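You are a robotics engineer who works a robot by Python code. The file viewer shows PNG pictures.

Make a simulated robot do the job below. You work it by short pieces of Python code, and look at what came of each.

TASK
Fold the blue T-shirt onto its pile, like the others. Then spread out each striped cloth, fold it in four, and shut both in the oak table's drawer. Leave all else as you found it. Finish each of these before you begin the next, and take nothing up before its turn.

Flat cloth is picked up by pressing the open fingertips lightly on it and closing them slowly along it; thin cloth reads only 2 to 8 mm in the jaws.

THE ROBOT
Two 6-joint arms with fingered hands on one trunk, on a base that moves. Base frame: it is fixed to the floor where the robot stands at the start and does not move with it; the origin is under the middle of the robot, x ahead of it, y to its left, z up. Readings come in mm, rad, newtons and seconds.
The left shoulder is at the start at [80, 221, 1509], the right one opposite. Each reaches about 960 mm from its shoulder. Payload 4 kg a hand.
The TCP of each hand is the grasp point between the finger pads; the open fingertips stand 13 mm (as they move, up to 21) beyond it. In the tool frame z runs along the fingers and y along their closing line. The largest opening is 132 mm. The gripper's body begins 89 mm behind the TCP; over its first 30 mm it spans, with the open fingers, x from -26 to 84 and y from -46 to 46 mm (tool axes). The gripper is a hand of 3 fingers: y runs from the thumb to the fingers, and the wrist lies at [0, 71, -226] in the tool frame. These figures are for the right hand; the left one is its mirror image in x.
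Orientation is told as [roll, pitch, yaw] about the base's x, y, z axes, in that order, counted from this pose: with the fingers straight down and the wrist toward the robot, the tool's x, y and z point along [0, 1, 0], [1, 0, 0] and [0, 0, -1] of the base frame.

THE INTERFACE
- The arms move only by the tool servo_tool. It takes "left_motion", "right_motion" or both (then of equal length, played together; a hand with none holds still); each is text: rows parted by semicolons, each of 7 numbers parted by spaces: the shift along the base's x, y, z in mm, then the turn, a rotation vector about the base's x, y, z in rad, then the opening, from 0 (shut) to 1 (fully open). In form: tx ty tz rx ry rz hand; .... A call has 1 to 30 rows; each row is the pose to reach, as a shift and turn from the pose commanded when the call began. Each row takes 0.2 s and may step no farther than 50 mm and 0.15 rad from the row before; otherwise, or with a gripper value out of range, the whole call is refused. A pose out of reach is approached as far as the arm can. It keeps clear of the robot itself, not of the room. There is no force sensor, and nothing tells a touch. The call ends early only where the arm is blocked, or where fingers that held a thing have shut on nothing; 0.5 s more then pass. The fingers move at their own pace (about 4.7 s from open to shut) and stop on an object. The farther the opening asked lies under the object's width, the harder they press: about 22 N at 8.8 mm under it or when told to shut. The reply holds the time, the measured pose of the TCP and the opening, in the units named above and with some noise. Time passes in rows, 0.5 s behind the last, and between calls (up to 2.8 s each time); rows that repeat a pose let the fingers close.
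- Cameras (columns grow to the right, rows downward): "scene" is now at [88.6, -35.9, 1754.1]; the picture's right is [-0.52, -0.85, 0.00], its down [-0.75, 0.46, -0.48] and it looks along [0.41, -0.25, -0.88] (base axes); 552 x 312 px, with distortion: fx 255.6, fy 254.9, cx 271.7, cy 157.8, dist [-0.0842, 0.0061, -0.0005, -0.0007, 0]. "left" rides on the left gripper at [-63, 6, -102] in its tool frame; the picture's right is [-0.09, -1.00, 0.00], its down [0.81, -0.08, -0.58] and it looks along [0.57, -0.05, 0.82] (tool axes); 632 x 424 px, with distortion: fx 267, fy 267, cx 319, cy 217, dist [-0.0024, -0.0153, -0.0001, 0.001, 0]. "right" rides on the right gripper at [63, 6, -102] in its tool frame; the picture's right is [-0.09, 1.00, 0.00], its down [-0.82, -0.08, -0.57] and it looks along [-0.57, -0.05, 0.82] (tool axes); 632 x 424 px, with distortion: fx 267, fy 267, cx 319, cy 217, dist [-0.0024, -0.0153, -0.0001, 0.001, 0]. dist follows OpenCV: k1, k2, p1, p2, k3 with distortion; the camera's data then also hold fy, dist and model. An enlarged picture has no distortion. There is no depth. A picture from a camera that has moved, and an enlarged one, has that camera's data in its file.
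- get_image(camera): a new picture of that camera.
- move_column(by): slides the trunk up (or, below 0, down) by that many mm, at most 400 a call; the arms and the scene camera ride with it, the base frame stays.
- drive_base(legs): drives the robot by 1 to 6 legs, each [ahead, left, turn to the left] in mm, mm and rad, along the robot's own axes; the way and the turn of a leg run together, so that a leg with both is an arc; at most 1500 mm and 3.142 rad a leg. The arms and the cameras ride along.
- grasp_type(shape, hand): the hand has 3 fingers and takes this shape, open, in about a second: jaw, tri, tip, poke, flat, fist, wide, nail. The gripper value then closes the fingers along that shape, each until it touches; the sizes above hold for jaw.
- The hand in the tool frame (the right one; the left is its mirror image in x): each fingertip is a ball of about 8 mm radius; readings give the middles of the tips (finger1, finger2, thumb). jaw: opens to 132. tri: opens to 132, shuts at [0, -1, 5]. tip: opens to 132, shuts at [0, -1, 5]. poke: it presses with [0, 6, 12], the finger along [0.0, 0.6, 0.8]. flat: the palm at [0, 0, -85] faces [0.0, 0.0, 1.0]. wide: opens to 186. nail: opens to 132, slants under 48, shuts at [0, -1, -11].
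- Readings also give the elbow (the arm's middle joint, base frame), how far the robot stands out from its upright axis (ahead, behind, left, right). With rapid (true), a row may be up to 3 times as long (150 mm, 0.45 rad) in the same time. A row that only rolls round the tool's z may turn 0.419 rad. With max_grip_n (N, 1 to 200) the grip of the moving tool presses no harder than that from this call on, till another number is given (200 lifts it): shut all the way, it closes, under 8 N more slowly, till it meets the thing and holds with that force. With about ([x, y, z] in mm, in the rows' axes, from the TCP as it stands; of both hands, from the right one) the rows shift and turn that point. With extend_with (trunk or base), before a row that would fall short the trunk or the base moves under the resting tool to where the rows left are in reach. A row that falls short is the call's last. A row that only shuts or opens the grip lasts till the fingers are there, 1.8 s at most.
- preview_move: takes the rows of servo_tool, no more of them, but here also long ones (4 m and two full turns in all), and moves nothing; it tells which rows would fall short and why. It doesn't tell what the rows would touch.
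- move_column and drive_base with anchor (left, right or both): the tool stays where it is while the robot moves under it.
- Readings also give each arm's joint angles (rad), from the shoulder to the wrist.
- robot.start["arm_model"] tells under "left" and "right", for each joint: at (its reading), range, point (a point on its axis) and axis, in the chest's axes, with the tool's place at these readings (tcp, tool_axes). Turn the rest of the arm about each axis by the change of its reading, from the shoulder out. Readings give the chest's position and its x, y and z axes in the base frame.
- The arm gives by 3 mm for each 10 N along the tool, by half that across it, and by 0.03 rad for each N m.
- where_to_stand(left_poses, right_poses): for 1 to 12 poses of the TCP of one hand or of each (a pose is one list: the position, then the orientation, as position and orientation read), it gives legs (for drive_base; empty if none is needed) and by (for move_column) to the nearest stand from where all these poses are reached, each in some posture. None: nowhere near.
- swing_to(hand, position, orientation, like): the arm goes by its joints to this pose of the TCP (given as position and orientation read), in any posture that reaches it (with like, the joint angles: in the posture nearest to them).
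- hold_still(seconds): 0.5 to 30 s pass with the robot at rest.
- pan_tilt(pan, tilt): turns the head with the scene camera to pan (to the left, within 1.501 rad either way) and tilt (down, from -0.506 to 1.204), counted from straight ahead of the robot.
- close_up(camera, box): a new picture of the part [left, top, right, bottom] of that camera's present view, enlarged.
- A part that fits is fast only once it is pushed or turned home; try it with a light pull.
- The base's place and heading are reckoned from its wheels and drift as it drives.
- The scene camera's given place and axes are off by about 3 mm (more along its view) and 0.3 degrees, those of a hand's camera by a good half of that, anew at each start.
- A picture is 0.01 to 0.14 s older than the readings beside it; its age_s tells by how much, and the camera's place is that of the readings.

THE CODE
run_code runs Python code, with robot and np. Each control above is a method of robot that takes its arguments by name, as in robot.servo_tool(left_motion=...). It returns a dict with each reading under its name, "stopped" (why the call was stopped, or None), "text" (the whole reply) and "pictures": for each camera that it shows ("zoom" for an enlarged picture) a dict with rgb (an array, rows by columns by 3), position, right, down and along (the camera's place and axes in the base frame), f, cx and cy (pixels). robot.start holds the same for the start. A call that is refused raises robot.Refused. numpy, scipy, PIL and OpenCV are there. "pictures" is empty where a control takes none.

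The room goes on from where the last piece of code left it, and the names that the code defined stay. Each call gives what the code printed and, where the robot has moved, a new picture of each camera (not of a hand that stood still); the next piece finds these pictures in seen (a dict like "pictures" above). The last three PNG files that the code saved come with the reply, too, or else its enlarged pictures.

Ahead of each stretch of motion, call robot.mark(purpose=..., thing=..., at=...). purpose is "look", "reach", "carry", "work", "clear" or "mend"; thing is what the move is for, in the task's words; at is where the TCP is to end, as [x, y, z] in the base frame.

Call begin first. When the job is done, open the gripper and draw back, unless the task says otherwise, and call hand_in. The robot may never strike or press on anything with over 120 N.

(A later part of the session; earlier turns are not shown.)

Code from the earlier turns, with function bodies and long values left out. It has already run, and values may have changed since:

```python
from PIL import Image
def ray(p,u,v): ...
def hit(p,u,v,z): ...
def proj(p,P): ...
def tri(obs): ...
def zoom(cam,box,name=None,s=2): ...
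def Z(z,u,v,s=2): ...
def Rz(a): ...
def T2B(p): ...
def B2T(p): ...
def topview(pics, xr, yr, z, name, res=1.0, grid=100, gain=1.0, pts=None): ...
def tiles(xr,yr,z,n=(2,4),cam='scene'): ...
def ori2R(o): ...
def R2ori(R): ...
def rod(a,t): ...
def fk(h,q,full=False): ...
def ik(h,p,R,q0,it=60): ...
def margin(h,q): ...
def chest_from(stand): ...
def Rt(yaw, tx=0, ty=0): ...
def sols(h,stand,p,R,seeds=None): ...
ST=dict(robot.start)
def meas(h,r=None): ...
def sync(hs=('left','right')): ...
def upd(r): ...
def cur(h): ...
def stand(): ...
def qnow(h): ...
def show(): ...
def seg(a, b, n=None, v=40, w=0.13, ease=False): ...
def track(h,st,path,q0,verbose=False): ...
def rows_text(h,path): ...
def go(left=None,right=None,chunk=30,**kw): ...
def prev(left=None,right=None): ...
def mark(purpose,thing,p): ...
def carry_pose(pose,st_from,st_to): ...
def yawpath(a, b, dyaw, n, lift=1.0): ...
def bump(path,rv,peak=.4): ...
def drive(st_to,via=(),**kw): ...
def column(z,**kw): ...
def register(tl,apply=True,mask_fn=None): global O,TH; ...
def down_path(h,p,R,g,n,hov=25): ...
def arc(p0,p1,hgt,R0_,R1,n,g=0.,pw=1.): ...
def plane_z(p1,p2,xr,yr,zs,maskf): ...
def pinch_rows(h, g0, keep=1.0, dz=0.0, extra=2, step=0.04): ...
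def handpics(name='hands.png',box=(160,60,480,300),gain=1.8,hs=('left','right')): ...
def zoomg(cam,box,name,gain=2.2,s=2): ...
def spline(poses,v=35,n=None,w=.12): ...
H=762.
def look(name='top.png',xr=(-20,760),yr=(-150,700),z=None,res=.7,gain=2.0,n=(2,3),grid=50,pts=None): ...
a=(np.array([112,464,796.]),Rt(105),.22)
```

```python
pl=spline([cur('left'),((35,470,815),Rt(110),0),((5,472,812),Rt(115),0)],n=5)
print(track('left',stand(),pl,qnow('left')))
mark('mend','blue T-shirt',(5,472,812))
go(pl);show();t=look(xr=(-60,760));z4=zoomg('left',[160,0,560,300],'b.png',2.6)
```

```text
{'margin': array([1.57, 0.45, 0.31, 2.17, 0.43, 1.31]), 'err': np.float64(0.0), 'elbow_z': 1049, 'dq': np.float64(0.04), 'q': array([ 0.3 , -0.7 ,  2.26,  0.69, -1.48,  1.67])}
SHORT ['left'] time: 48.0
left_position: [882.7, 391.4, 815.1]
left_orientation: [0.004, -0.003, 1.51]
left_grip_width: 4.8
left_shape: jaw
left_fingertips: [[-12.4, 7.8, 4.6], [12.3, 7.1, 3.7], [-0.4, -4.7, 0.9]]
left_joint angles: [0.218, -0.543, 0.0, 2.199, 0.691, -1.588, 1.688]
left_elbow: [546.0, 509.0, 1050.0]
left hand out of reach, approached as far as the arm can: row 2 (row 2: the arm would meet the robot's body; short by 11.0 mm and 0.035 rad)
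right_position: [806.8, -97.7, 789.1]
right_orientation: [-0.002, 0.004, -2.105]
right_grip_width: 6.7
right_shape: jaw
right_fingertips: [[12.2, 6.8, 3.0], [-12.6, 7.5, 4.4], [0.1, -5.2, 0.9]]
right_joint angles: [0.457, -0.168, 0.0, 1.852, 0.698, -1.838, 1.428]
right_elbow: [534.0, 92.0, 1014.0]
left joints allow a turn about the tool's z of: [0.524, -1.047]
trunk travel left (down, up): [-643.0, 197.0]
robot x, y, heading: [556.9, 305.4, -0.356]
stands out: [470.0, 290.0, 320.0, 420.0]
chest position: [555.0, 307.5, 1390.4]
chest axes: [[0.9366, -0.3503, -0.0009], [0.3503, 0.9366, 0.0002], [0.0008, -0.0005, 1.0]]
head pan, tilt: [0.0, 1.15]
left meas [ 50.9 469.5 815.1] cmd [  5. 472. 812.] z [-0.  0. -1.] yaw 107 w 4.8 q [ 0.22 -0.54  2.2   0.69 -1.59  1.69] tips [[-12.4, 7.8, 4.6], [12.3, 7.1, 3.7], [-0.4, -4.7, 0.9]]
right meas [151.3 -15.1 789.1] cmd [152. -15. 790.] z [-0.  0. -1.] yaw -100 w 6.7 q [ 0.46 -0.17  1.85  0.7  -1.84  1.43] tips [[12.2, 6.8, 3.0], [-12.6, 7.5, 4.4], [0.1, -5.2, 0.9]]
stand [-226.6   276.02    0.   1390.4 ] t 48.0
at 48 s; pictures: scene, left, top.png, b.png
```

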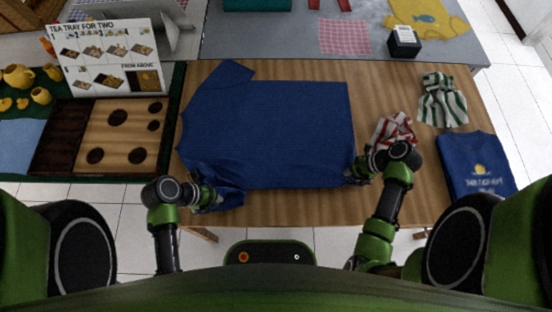

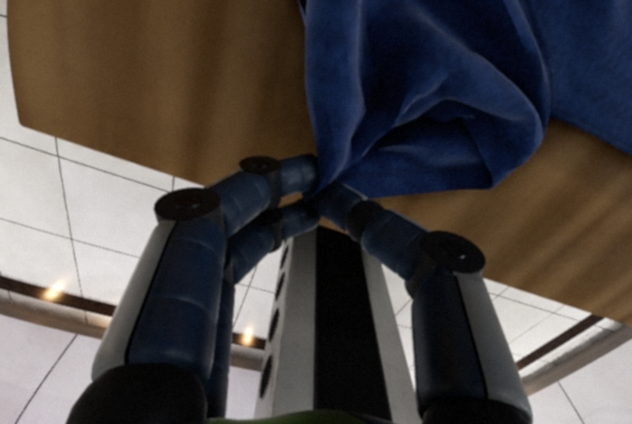

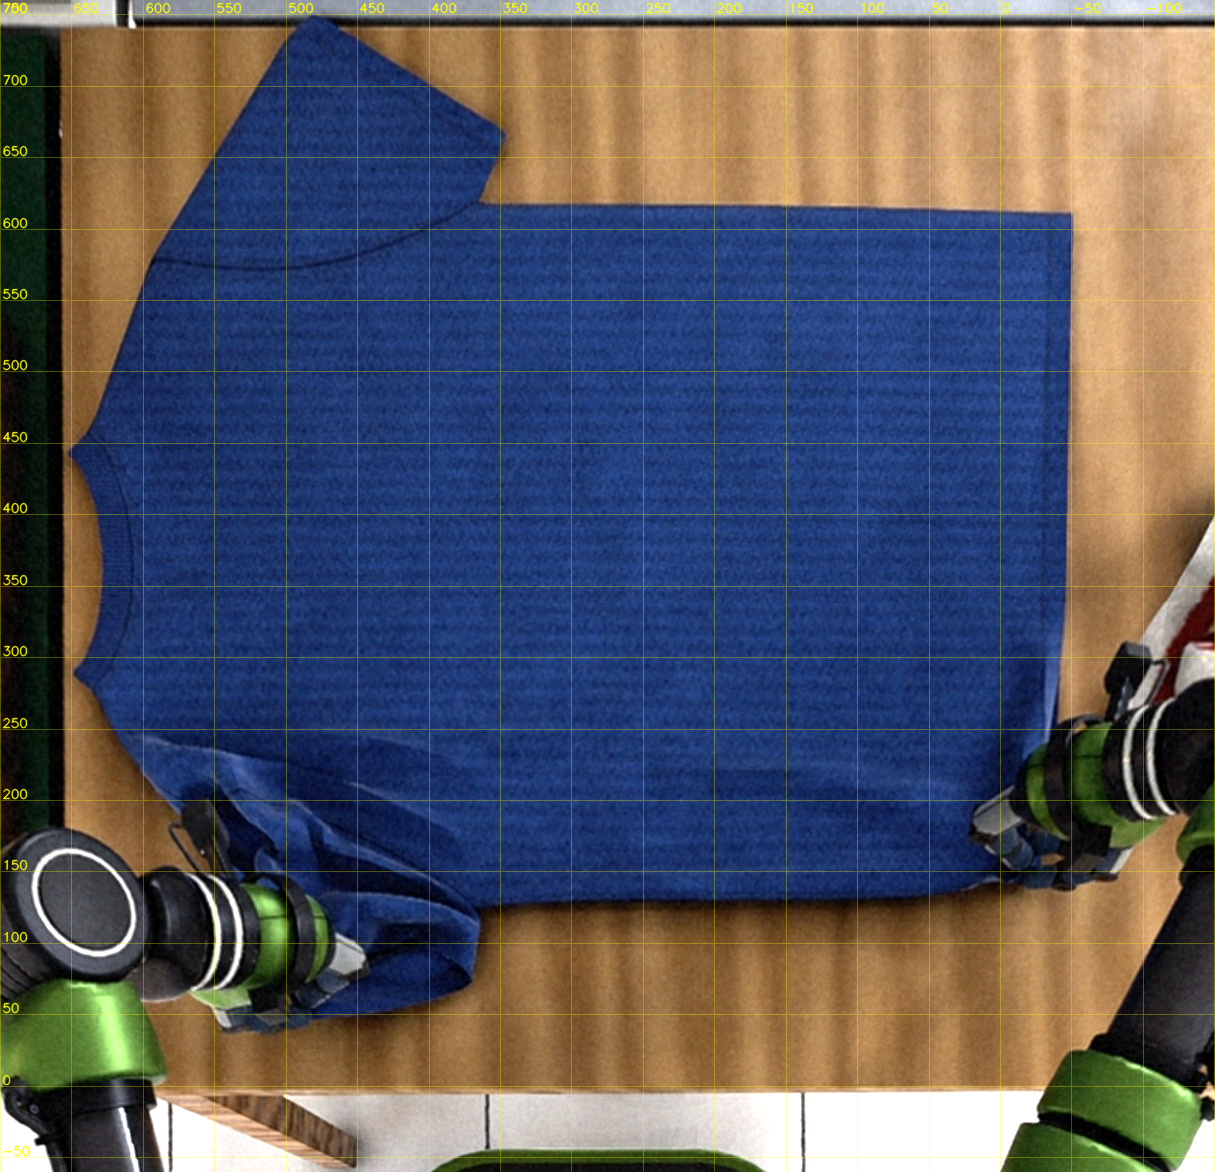

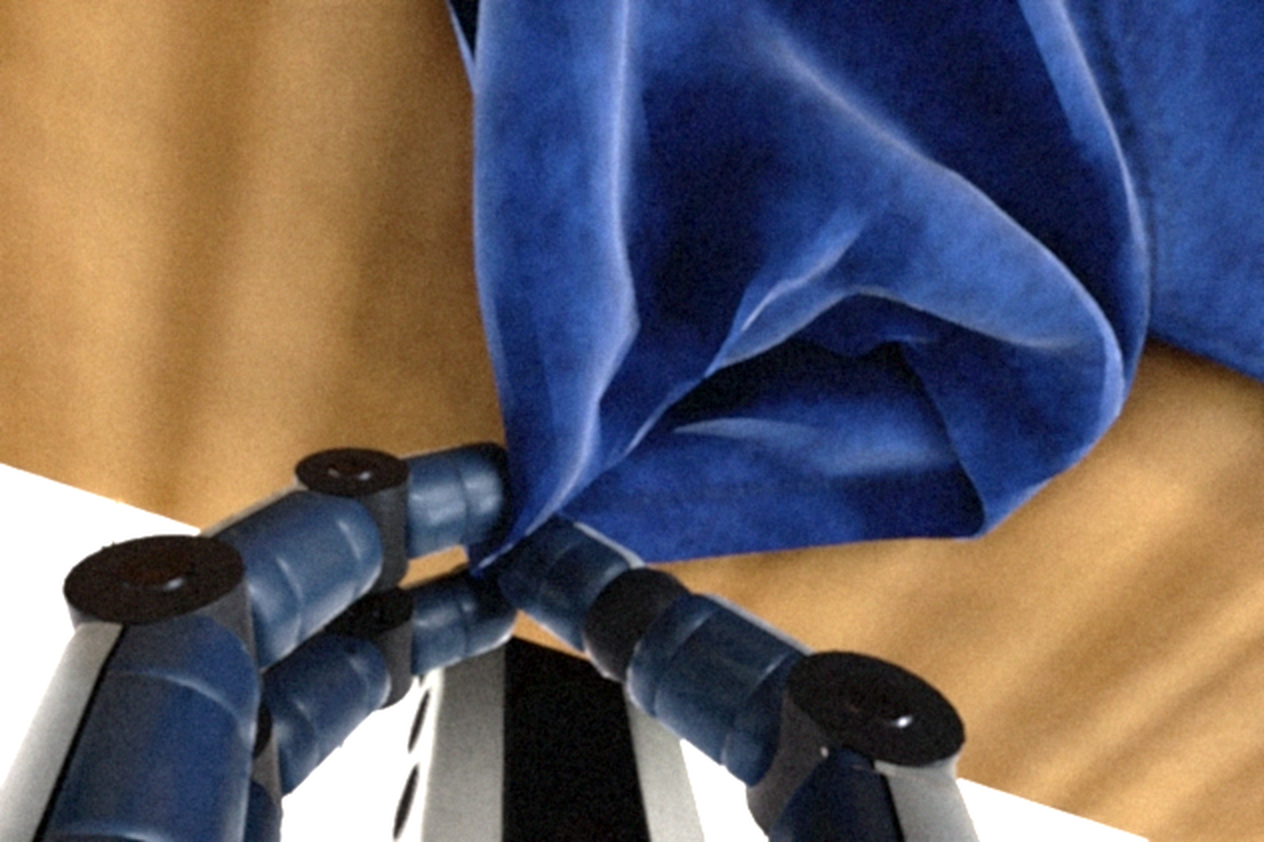

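```python
sync(('left',))
_go=go
def go(left=None,right=None,**kw):
    r=_go(left,right,**kw)
    for h in('left','right'):
        if h+' hand out of reach' in r['text']: sync((h,)); print('resynced',h)
    return r
def ell(Xf,a,b,y,z0,phis,Rf,g=0,sg=1):
    return [(np.array([Xf-sg*a*np.cos(np.radians(f)),y,z0+b*np.sin(np.radians(f))]),Rf(f),g) for f in phis]
ph=np.linspace(40,180,17)
pl=[(np.array([58,470,845.]),Rt(112),0),(np.array([66,470,875.]),Rt(117),0)]+ell(235,219,192,470,781,ph,lambda f:Rt(120+20*(f-40)/140))
pr=[(np.array([158,-15,800.]),Rt(-100),0),(np.array([166,-15,811.]),Rt(-100),0)]+ell(231,75,62,-14,783,ph,lambda f:Rt(-100,0,25*((f-40)/140)**2))
print(track('left',stand(),pl,qnow('left')),track('right',stand(),pr,qnow('right')))
prev(pl,pr)
mark('work','blue T-shirt',pl[-1][0])
go(pl[:16],pr[:16]);show();t=look(xr=(100,760))
```

```text
{'margin': array([1.66, 0.61, 0.11, 2.18, 0.21, 0.6 ]), 'err': np.float64(0.0), 'elbow_z': 1014, 'dq': np.float64(0.14), 'q': array([ 0.03,  0.5 ,  0.97,  0.54, -0.98,  2.22])} {'margin': array([1.42, 1.  , 0.68, 2.14, 0.08, 1.31]), 'err': np.float64(0.0), 'elbow_z': 1014, 'dq': np.float64(0.14), 'q': array([ 0.25,  0.55,  0.85,  0.61, -1.81,  1.67])}
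every row is in reach
left fingertips at the last pose, as now bent (base frame): [[1267.0, 263.0, 776.0], [1247.0, 250.0, 776.0], [1263.0, 246.0, 779.0]]
right fingertips at the last pose, as now bent (base frame): [[956.0, -162.0, 775.0], [937.0, -151.0, 784.0], [954.0, -146.0, 781.0]]
left meas [432.1 469.5 865.3] cmd [431.4 470.  865.9] z [ 0.  0. -1.] yaw 137 w 4.8 q [ 0.04  0.4   1.37  0.5  -1.28  2.32] tips [[-12.4, 7.8, 4.6], [11.8, 5.9, 4.0], [-0.4, -4.7, 0.9]]
right meas [297.3 -14.4 809.8] cmd [298.3 -14.  810.4] z [-0.28  0.   -0.96] yaw -100 w 6.7 q [ 0.28  0.37  1.25  0.66 -1.89  1.69] tips [[12.2, 6.8, 3.0], [-12.6, 7.5, 4.4], [0.1, -5.2, 0.9]]
stand [-223.74  275.81    0.   1390.4 ] t 51.8
at 52 s; pictures: scene, right, left, top.png
```

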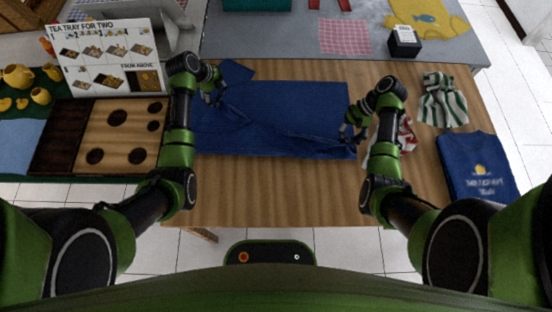

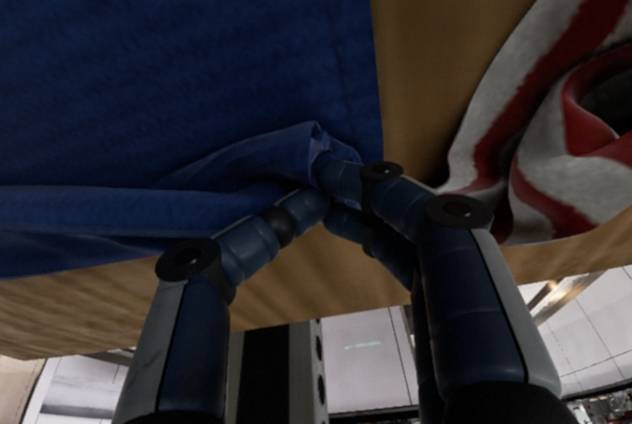

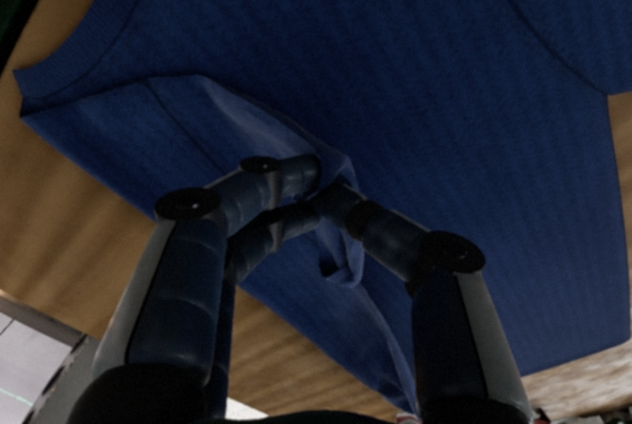

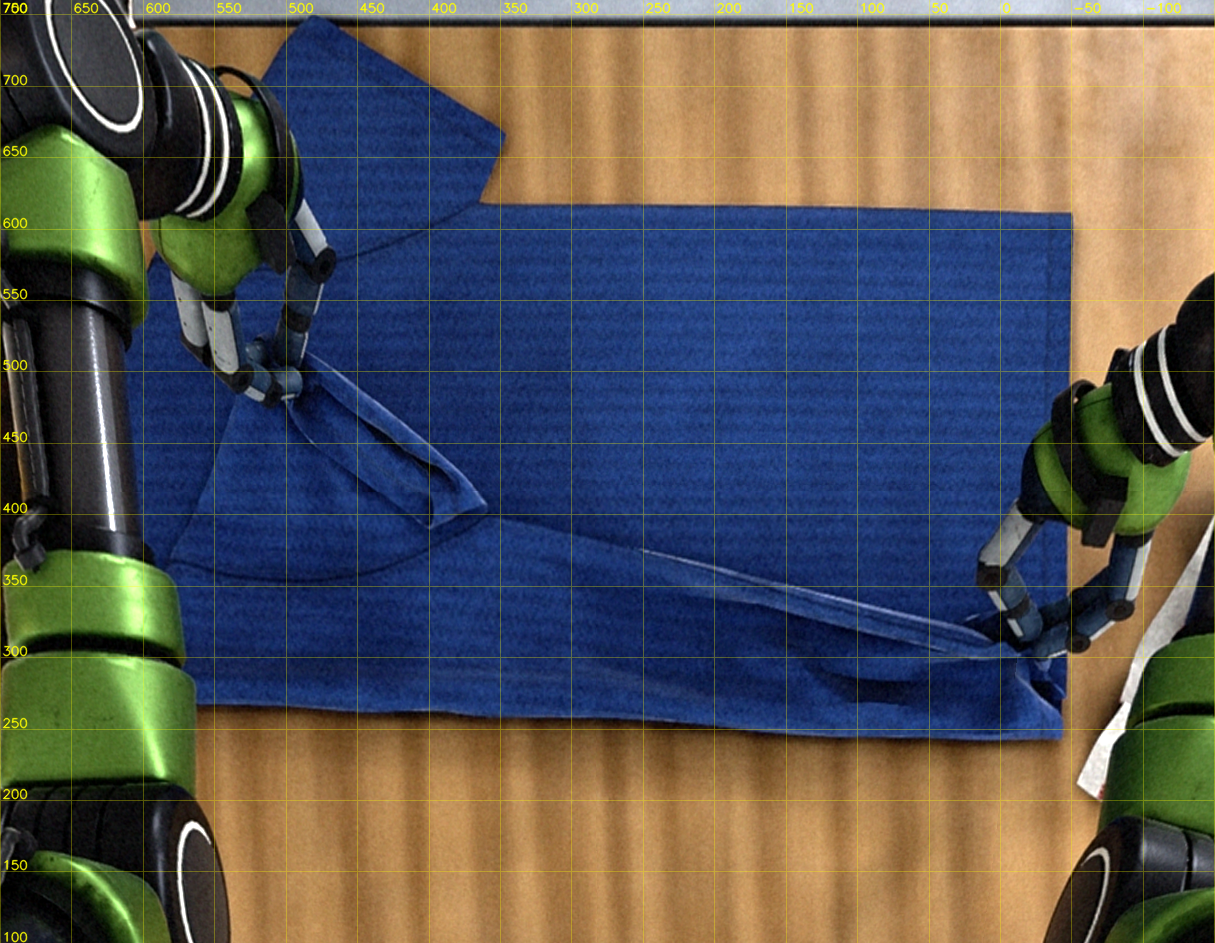

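```python
def poly(poses,ns):
    out=[]
    for a,b,n in zip(poses[:-1],poses[1:],ns): out+=seg(a,b,n)
    return out
Pz=lambda x,y,z,R,g=0:(np.array([x,y,z],float),R,g)
pl=poly([cur('left'),Pz(275,470,1030,Rt(140,0,-8)),Pz(240,470,1022,Rt(140,0,-10)),Pz(188,470,968,Rt(140,0,-8))],[7,2,3])
pr=poly([cur('right'),Pz(246,-14,862,Rt(-100,0,0)),Pz(228,-14,858,Rt(-100,0,-3)),Pz(194,-15,822,Rt(-100,0,0))],[7,2,3])
print(track('left',stand(),pl,qnow('left')),track('right',stand(),pr,qnow('right')))
t=robot.preview_move(left_motion=rows_text('left',pl),right_motion=rows_text('right',pr))['text'];print(t[:300])
if 'short' not in t:
    mark('mend','blue T-shirt',pl[-1][0])
    go(pl,pr);show();t=look(xr=(100,760))
```

```text
{'margin': array([1.8 , 0.91, 0.14, 2.37, 0.32, 0.42]), 'err': np.float64(0.0), 'elbow_z': 1014, 'dq': np.float64(0.15), 'q': array([ 0.07, -0.24,  2.42,  0.47, -1.51,  2.48])} {'margin': array([1.46, 1.09, 0.69, 2.12, 0.09, 1.31]), 'err': np.float64(0.0), 'elbow_z': 1014, 'dq': np.float64(0.09), 'q': array([ 0.41, -0.06,  1.84,  0.72, -1.88,  1.53])}
every row is in reach
left fingertips at the last pose, as now bent (base frame): [[1018.0, 356.0, 964.0], [999.0, 343.0, 961.0], [1014.0, 339.0, 967.0]]
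right fingertips at the last pose, as now bent (base frame): [[853.0, -125.0, 818.0], [832.0, -113.0, 817.0], [849.0, -108.0, 820.0]]
left meas [188.8 469.9 967.4] cmd [188. 470. 968.] z [ 0.14  0.   -0.99] yaw 140 w 4.8 q [ 0.07 -0.24  2.42  0.47 -1.5   2.48] tips [[-12.4, 7.8, 4.6], [11.8, 5.9, 4.0], [-0.4, -4.7, 0.9]]
right meas [193.7 -15.2 820.7] cmd [194. -15. 822.] z [ 0.  0. -1.] yaw -100 w 6.7 q [ 0.41 -0.06  1.84  0.72 -1.87  1.53] tips [[12.2, 6.8, 3.0], [-12.6, 7.5, 4.4], [0.1, -5.2, 0.9]]
stand [-226.25  275.94    0.   1390.4 ] t 55.3
at 55 s; pictures: scene, right, left, top.png
```

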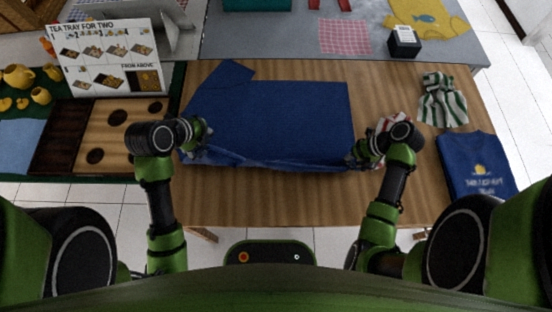

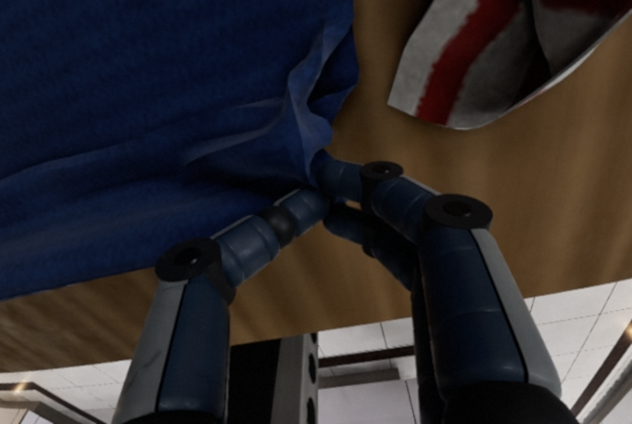

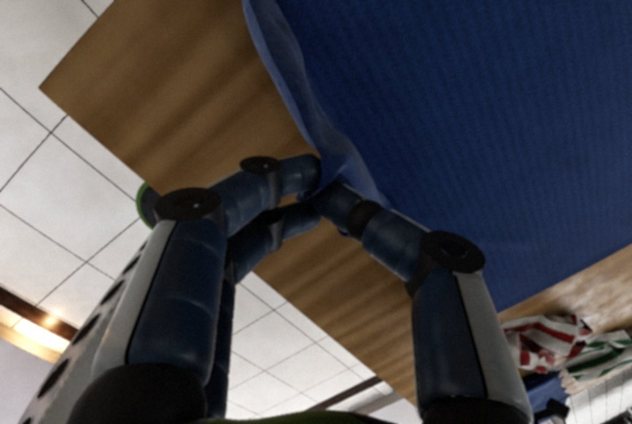

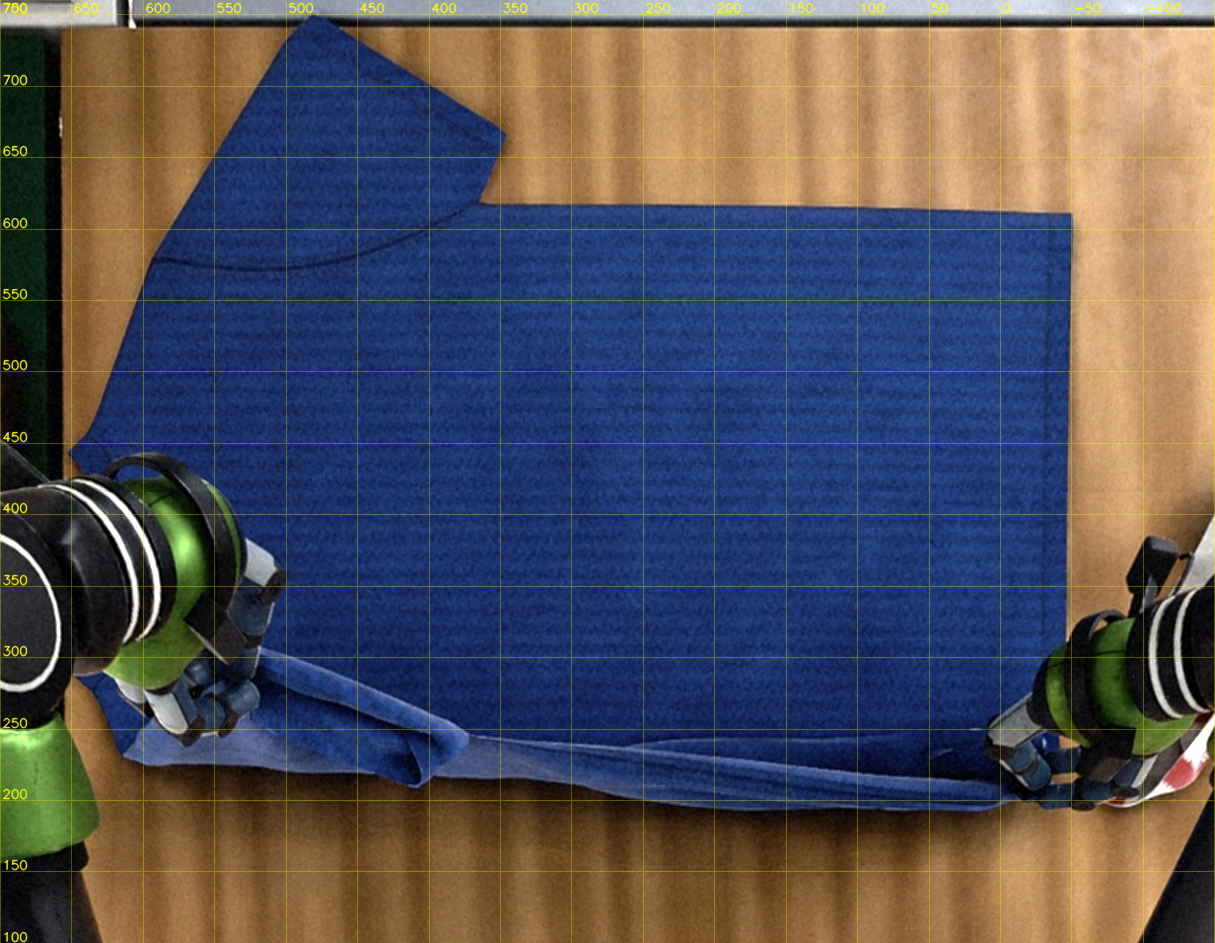

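```python
pl=spline([cur('left'),Pz(260,470,938,Rt(140,0,-4)),Pz(425,470,792,Rt(140,0,5))],n=13)
pr=spline([cur('right'),Pz(232,-15,820,Rt(-100,0,6)),Pz(284,-15,786,Rt(-100,0,25))],n=13)
print(track('left',stand(),pl,qnow('left')),track('right',stand(),pr,qnow('right')))
mark('work','blue T-shirt',pl[-1][0])
go(pl,pr);show();t=look(xr=(100,760))
```

```text
{'margin': array([1.81, 0.99, 0.23, 2.37, 0.49, 0.51]), 'err': np.float64(0.0), 'elbow_z': 1014, 'dq': np.float64(0.16), 'q': array([ 0.03,  0.46,  1.08,  0.49, -1.12,  2.31])} {'margin': array([1.48, 1.14, 0.78, 2.15, 0.09, 1.3 ]), 'err': np.float64(0.0), 'elbow_z': 1016, 'dq': np.float64(0.09), 'q': array([ 0.27,  0.46,  1.  ,  0.62, -1.87,  1.7 ])}
left meas [425.3 470.  791.2] cmd [425. 470. 792.] z [-0.09  0.   -1.  ] yaw 140 w 4.8 q [ 0.03  0.44  1.11  0.49 -1.13  2.31] tips [[-12.4, 7.8, 4.6], [11.8, 5.9, 4.0], [-0.4, -4.7, 0.9]]
right meas [283.7 -15.4 785.6] cmd [284. -15. 786.] z [-0.43 -0.   -0.91] yaw -99 w 6.7 q [ 0.27  0.44  1.03  0.62 -1.88  1.71] tips [[12.2, 6.8, 3.0], [-12.6, 7.5, 4.4], [0.1, -5.2, 0.9]]
stand [-223.65  275.84    0.   1390.4 ] t 58.6
at 59 s; pictures: scene, right, left, top.png
```

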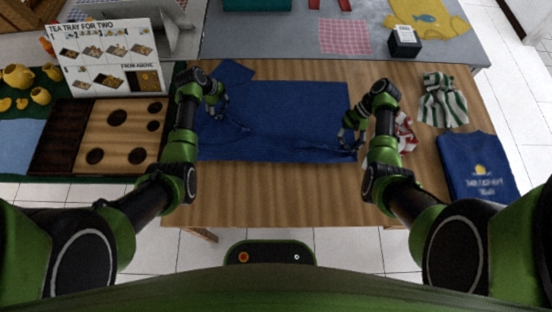

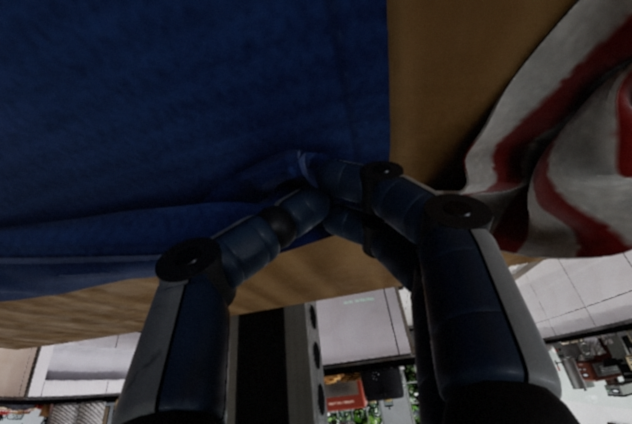

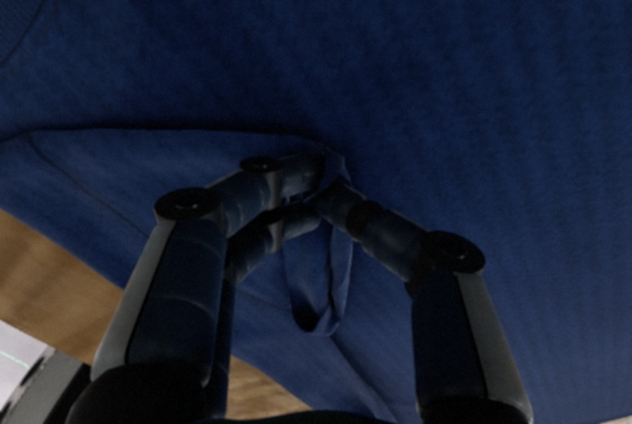

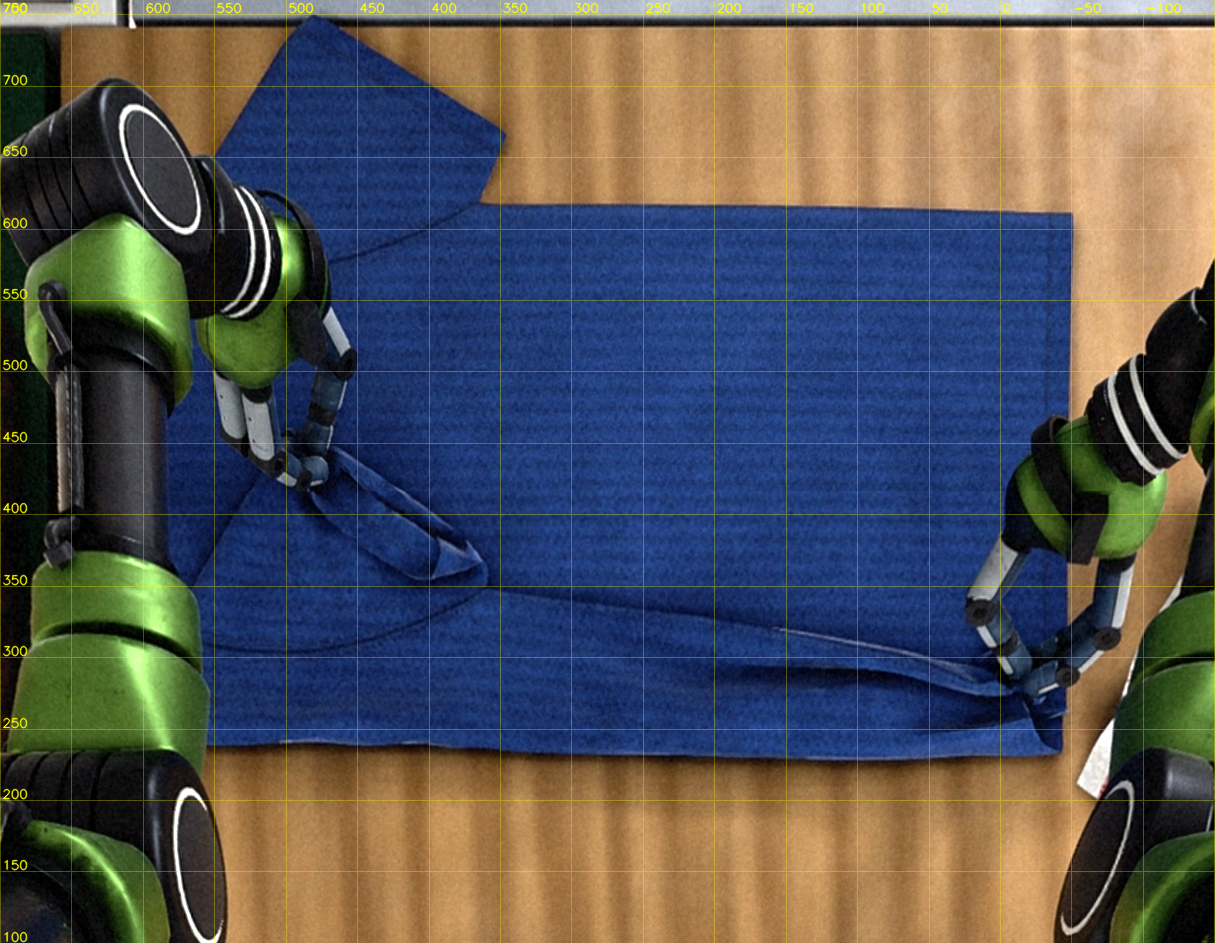

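```python
a=Pz(452,472,785,Rt(140,0,5)); b=Pz(296,-18,785,Rt(-100,0,25))
pl=seg(cur('left'),a,3); pr=seg(cur('right'),b,3)
for i in range(1,7):
    pl.append(Pz(452+1.5*i,472,785,a[1],.05*i)); pr.append(Pz(296+1.5*i,-18-3*i,785,b[1],.05*i))
pl+=spline([pl[-1],Pz(470,474,810,Rt(140,0,0),.38),Pz(475,476,860,Rt(140,0,-8),.38)],n=5)
pr+=spline([pr[-1],Pz(318,-38,805,Rt(-104,0,17),.38),Pz(370,-38,860,Rt(-115,0,0),.38)],n=5)
print(track('left',stand(),pl,qnow('left')),track('right',stand(),pr,qnow('right')))
mark('clear','blue T-shirt',pl[-1][0])
go(pl,pr);show();t=look(xr=(100,760))
```

```text
{'margin': array([1.82, 1.58, 0.8 , 2.34, 0.91, 0.71]), 'err': np.float64(0.0), 'elbow_z': 1067, 'dq': np.float64(0.09), 'q': array([ 0.04,  0.44,  1.27,  0.52, -1.08,  2.27])} {'margin': array([1.55, 1.51, 0.81, 2.17, 0.14, 1.21]), 'err': np.float64(0.0), 'elbow_z': 1054, 'dq': np.float64(0.18), 'q': array([ 0.32,  0.36,  1.41,  0.69, -1.65,  1.79])}
left meas [476.  476.1 858.8] cmd [475. 476. 860.] z [ 0.14  0.   -0.99] yaw 140 w 49.2 q [ 0.04  0.43  1.28  0.52 -1.07  2.27] tips [[-12.4, 33.1, 5.9], [12.1, 33.2, 4.6], [0.6, -34.0, 3.9]]
right meas [369.5 -38.5 858.8] cmd [370. -38. 860.] z [-0.  0. -1.] yaw -115 w 48.8 q [ 0.32  0.36  1.42  0.7  -1.65  1.8 ] tips [[12.4, 32.3, 5.9], [-12.2, 32.7, 5.9], [-0.4, -35.4, 5.1]]
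stand [-223.39  275.73    0.   1390.4 ] t 62.2
at 62 s; pictures: scene, right, left, top.png
```

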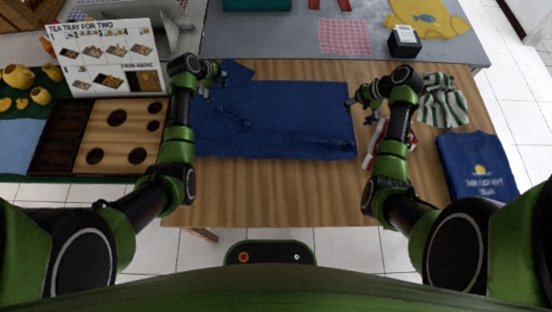

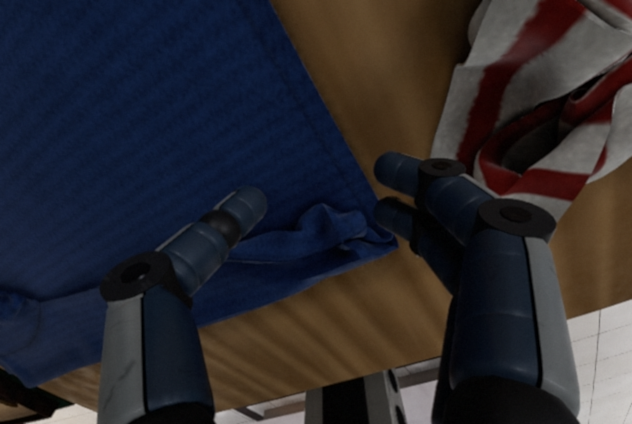

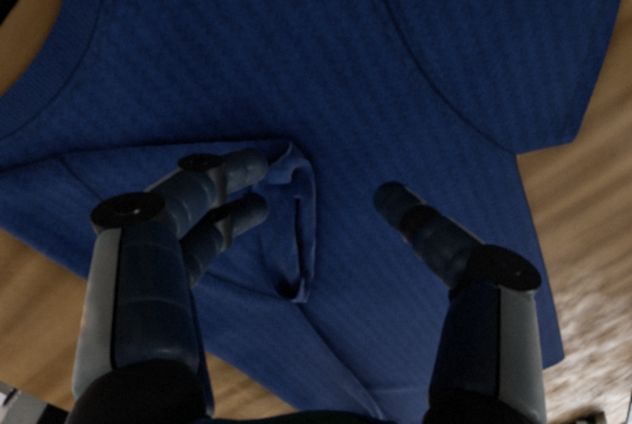

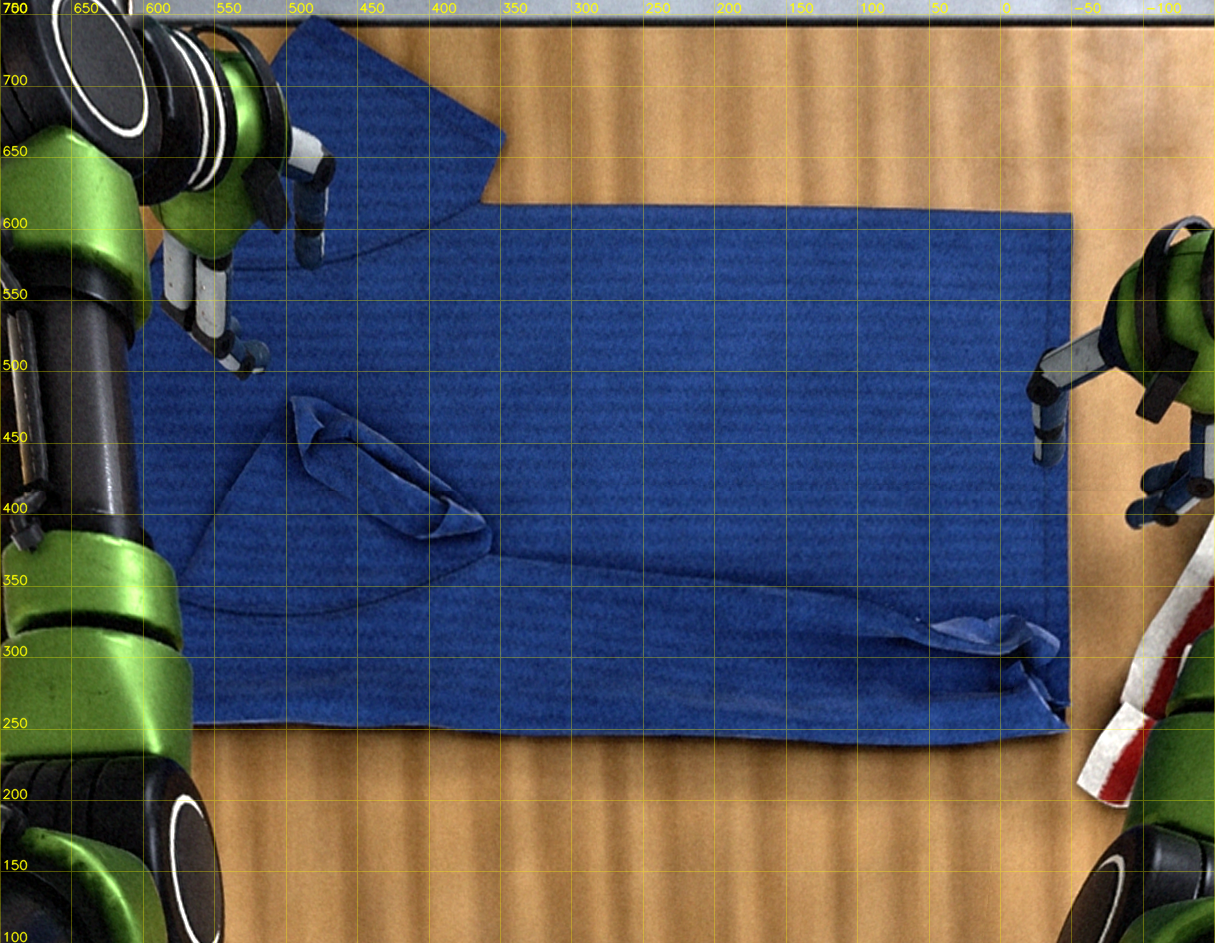

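```python
def farpaths(yl,tl_,yr):
    gl=Pz(716,468,776,Rt(yl,0,-tl_)); gr=Pz(588,0,775,Rt(yr))
    pl=[gl]+spline([gl,Pz(690,470,815,Rt(yl,0,-tl_)),Pz(545,472,935,Rt(yl+15,0,-28)),Pz(490,472,920,Rt(yl+15,0,-32)),Pz(345,474,792,Rt(yl+15,0,-35))],n=20)
    pr=[gr]+spline([gr,Pz(578,0,795,Rt(yr,0,-5)),Pz(525,0,828,Rt(yr,0,-22)),Pz(500,0,822,Rt(yr,0,-30)),Pz(455,0,790,Rt(yr,0,-45))],n=20)
    return pl,pr
for st in [(-60,276,0,1300),(-40,276,0,1320),(-40,276,0,1280),(-80,276,0,1280)]:
    for yl,tl_ in [(100,15),(110,10),(115,0)]:
        pl,pr=farpaths(yl,tl_,-95)
        s=[s for s in sols('left',st,pl[0][0],pl[0][1]) if s[4]<0]
        print(st,yl,tl_,track('left',st,pl,s[0]) if s else None)
    s=[s for s in sols('right',st,pr[0][0],pr[0][1]) if s[4]<0]
    print('   R',track('right',st,pr,s[0]) if s else None)
```

```text
(-60, 276, 0, 1300) 100 15 {'margin': array([1.64, 0.59, 0.24, 1.92, 0.49, 1.04]), 'err': np.float64(0.0), 'elbow_z': 923, 'dq': np.float64(0.2), 'q': array([ 0.23, -0.56,  2.23,  0.94, -1.09,  1.37])}
(-60, 276, 0, 1300) 110 10 {'margin': array([1.66, 0.57, 0.24, 1.9 , 0.57, 0.9 ]), 'err': np.float64(0.0), 'elbow_z': 923, 'dq': np.float64(0.22), 'q': array([ 0.2 , -0.59,  2.23,  0.96, -0.94,  1.47])}
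(-60, 276, 0, 1300) 115 0 None
   R {'margin': array([1.43, 0.94, 0.61, 1.87, 0.25, 1.46]), 'err': np.float64(0.0), 'elbow_z': 924, 'dq': np.float64(0.1), 'q': array([ 0.43, -0.21,  1.95,  0.99, -1.4 ,  0.92])}
(-40, 276, 0, 1320) 100 15 {'margin': array([1.61, 0.54, 0.25, 1.88, 0.51, 1.08]), 'err': np.float64(0.0), 'elbow_z': 943, 'dq': np.float64(0.18), 'q': array([ 0.26, -0.61,  2.2 ,  0.99, -1.07,  1.27])}
(-40, 276, 0, 1320) 110 10 {'margin': array([1.64, 0.51, 0.25, 1.83, 0.59, 0.93]), 'err': np.float64(0.0), 'elbow_z': 943, 'dq': np.float64(0.19), 'q': array([ 0.23, -0.64,  2.19,  1.03, -0.92,  1.37])}
(-40, 276, 0, 1320) 115 0 None
   R {'margin': array([1.4 , 0.89, 0.62, 1.85, 0.26, 1.48]), 'err': np.float64(0.0), 'elbow_z': 944, 'dq': np.float64(0.09), 'q': array([ 0.46, -0.26,  1.93,  1.01, -1.39,  0.85])}
(-40, 276, 0, 1280) 100 15 {'margin': array([1.61, 0.54, 0.16, 1.92, 0.43, 1.  ]), 'err': np.float64(0.0), 'elbow_z': 903, 'dq': np.float64(0.15), 'q': array([ 0.26, -0.62,  2.32,  0.94, -1.13,  1.37])}
(-40, 276, 0, 1280) 110 10 {'margin': array([1.64, 0.51, 0.15, 1.9 , 0.51, 0.86]), 'err': np.float64(0.0), 'elbow_z': 903, 'dq': np.float64(0.17), 'q': array([ 0.23, -0.65,  2.31,  0.96, -0.98,  1.48])}
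(-40, 276, 0, 1280) 115 0 {'margin': array([1.66, 0.49, 0.14, 1.9 , 0.49, 0.77]), 'err': np.float64(0.0), 'elbow_z': 903, 'dq': np.float64(0.23), 'q': array([ 0.21, -0.66,  2.31,  0.97, -0.9 ,  1.54])}
   R {'margin': array([1.4 , 0.89, 0.51, 1.87, 0.18, 1.41]), 'err': np.float64(0.0), 'elbow_z': 904, 'dq': np.float64(0.08), 'q': array([ 0.46, -0.26,  2.05,  1.  , -1.45,  0.95])}
(-80, 276, 0, 1280) 100 15 {'margin': array([1.66, 0.65, 0.24, 1.97, 0.47, 1.02]), 'err': np.float64(0.0), 'elbow_z': 903, 'dq': np.float64(0.25), 'q': array([ 0.2 , -0.5 ,  2.26,  0.89, -1.13,  1.46])}
(-80, 276, 0, 1280) 110 10 {'margin': array([1.69, 0.62, 0.23, 1.96, 0.55, 0.87]), 'err': np.float64(0.0), 'elbow_z': 903, 'dq': np.float64(0.3), 'q': array([ 0.18, -0.53,  2.26,  0.9 , -0.98,  1.57])}
(-80, 276, 0, 1280) 115 0 None
   R {'margin': array([1.46, 0.99, 0.6 , 1.88, 0.24, 1.44]), 'err': np.float64(0.0), 'elbow_z': 904, 'dq': np.float64(0.1), 'q': array([ 0.41, -0.16,  1.96,  0.98, -1.41,  0.99])}
at 62 s; pictures: none, as the robot has not moved
```

```python
mark('reach','blue T-shirt',(716,468,790))
column(1290,anchor='both'); drive((-70,290,0,1290)); show()
tl=tiles((-50,760),(-700,720),H,(3,4)); register(tl,False)
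_=topview(tl,(100,800),(-300,720),H+3,'top.png',res=.8,gain=2,grid=50)
```

```text
legs [[153.716, 14.222, -0.0]]
left meas [629.9 490.7 859.6] cmd [629.9 490.7 859.6] z [ 0.14  0.   -0.99] yaw 140 w 49.6 q [ 0.04  0.48  1.51  0.47 -1.31  2.4 ] tips [[-12.4, 33.1, 5.9], [12.1, 33.2, 4.6], [0.6, -34.0, 3.9]]
right meas [524.1 -23.2 859.4] cmd [524.1 -23.2 859.4] z [-0.  0. -1.] yaw -115 w 48.8 q [ 0.31  0.42  1.63  0.73 -1.85  1.97] tips [[12.4, 32.3, 5.9], [-12.2, 32.7, 5.9], [-0.4, -35.4, 5.1]]
stand [ -69.4   290.79    0.   1290.  ] t 66.6
reg [2.8469, -1.725, 0.0003] 115 36 46 med [np.float64(0.1), np.float64(-9.8), np.float64(0.1)] 0.22
at 67 s; pictures: scene, right, left, tmp.png, top.png
```

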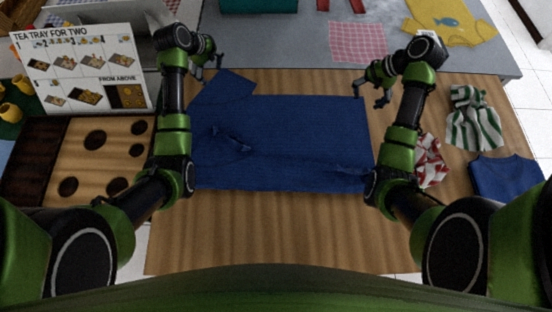

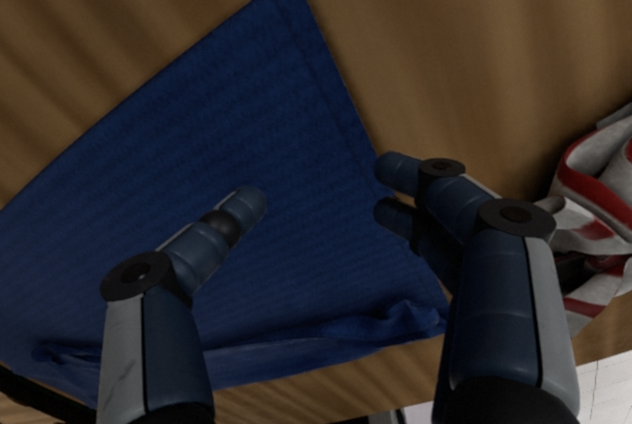

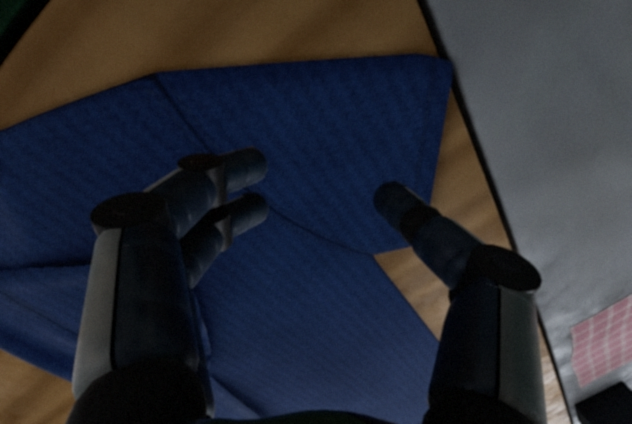

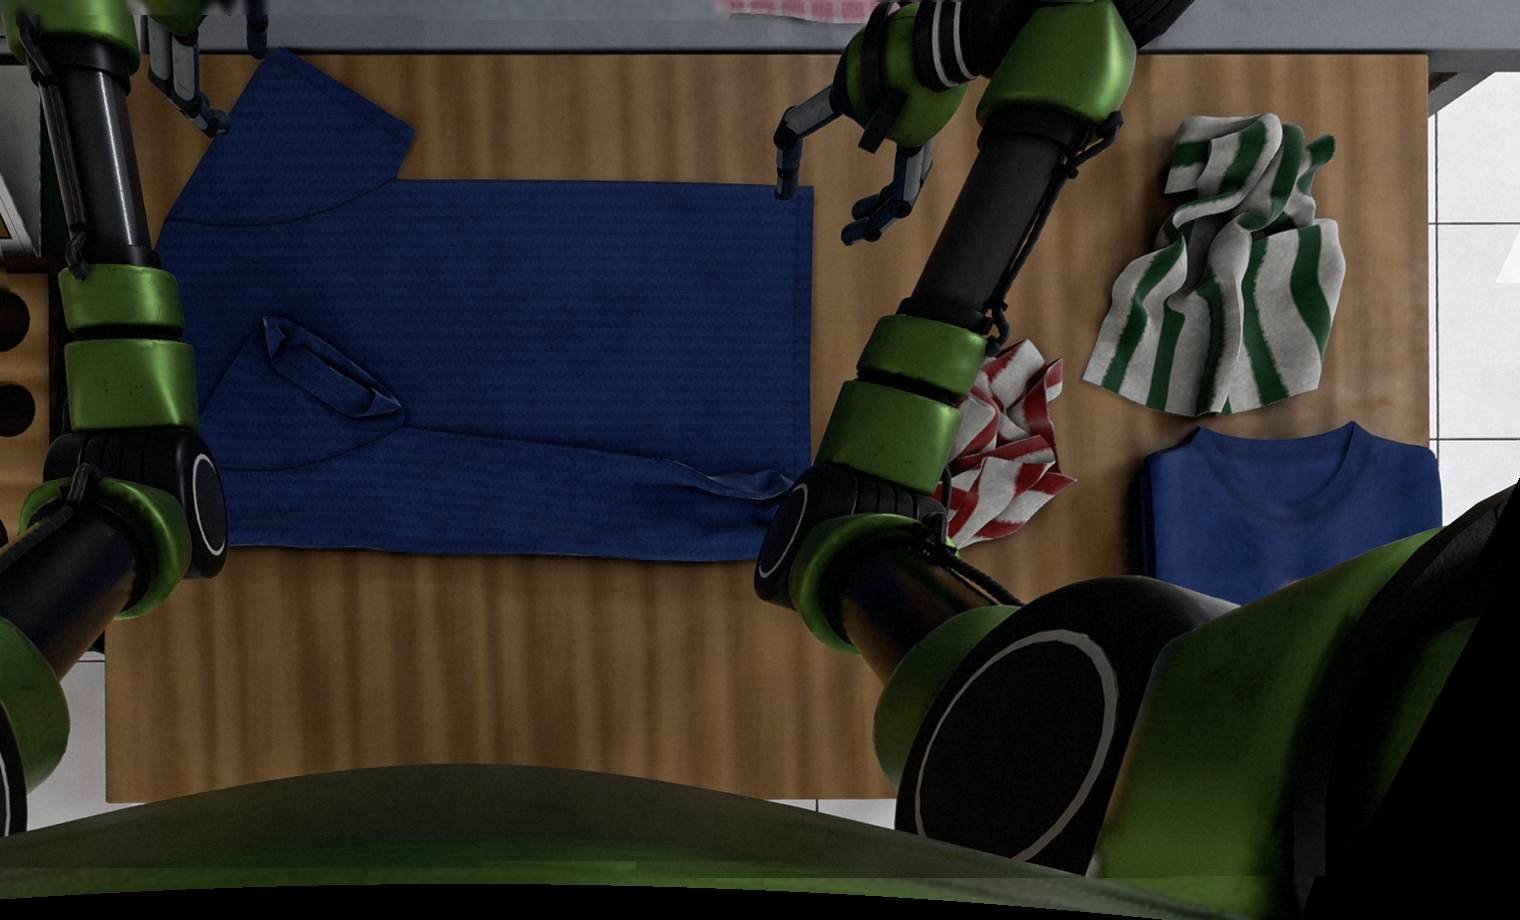

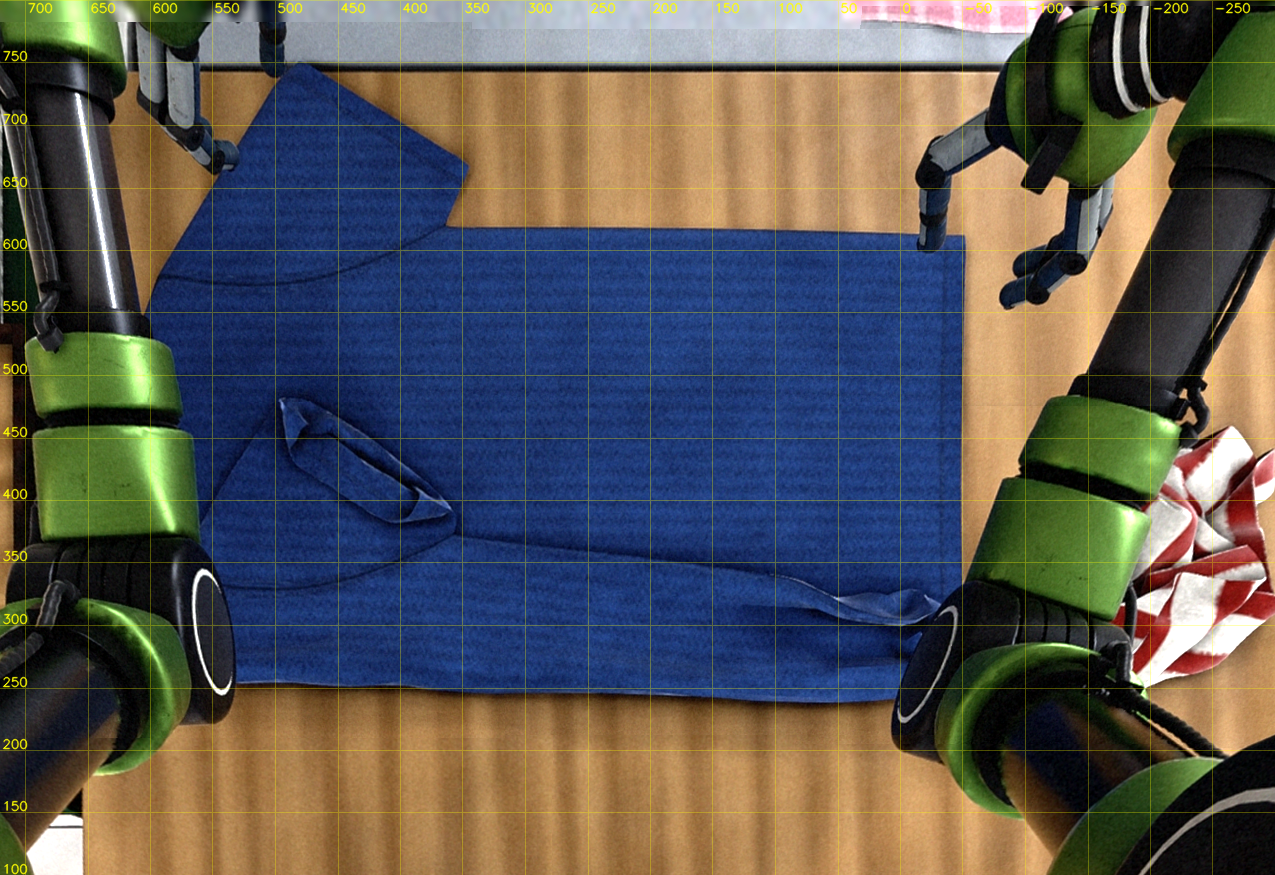

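```python
_tv=topview
class _NoSave:
    pass
_save=Image.Image.save
def topview(pics,xr,yr,z,name=None,**kw):
    if name is None or 'tmp' in name:
        Image.Image.save=lambda *a,**k:None
        try: return _tv(pics,xr,yr,z,'x.png',**kw)
        finally: Image.Image.save=_save
    return _tv(pics,xr,yr,z,name,**kw)
A=dict(seen)
a=topview([A['left']],(520,800),(320,640),H+2,res=.5,grid=50,gain=2.2)
b=topview([A['right']],(420,700),(-120,200),H+2,res=.5,grid=50,gain=2.2)
Image.fromarray(np.hstack([a,b])).save('hand.png')
```

```text
at 67 s; pictures: hand.png
```

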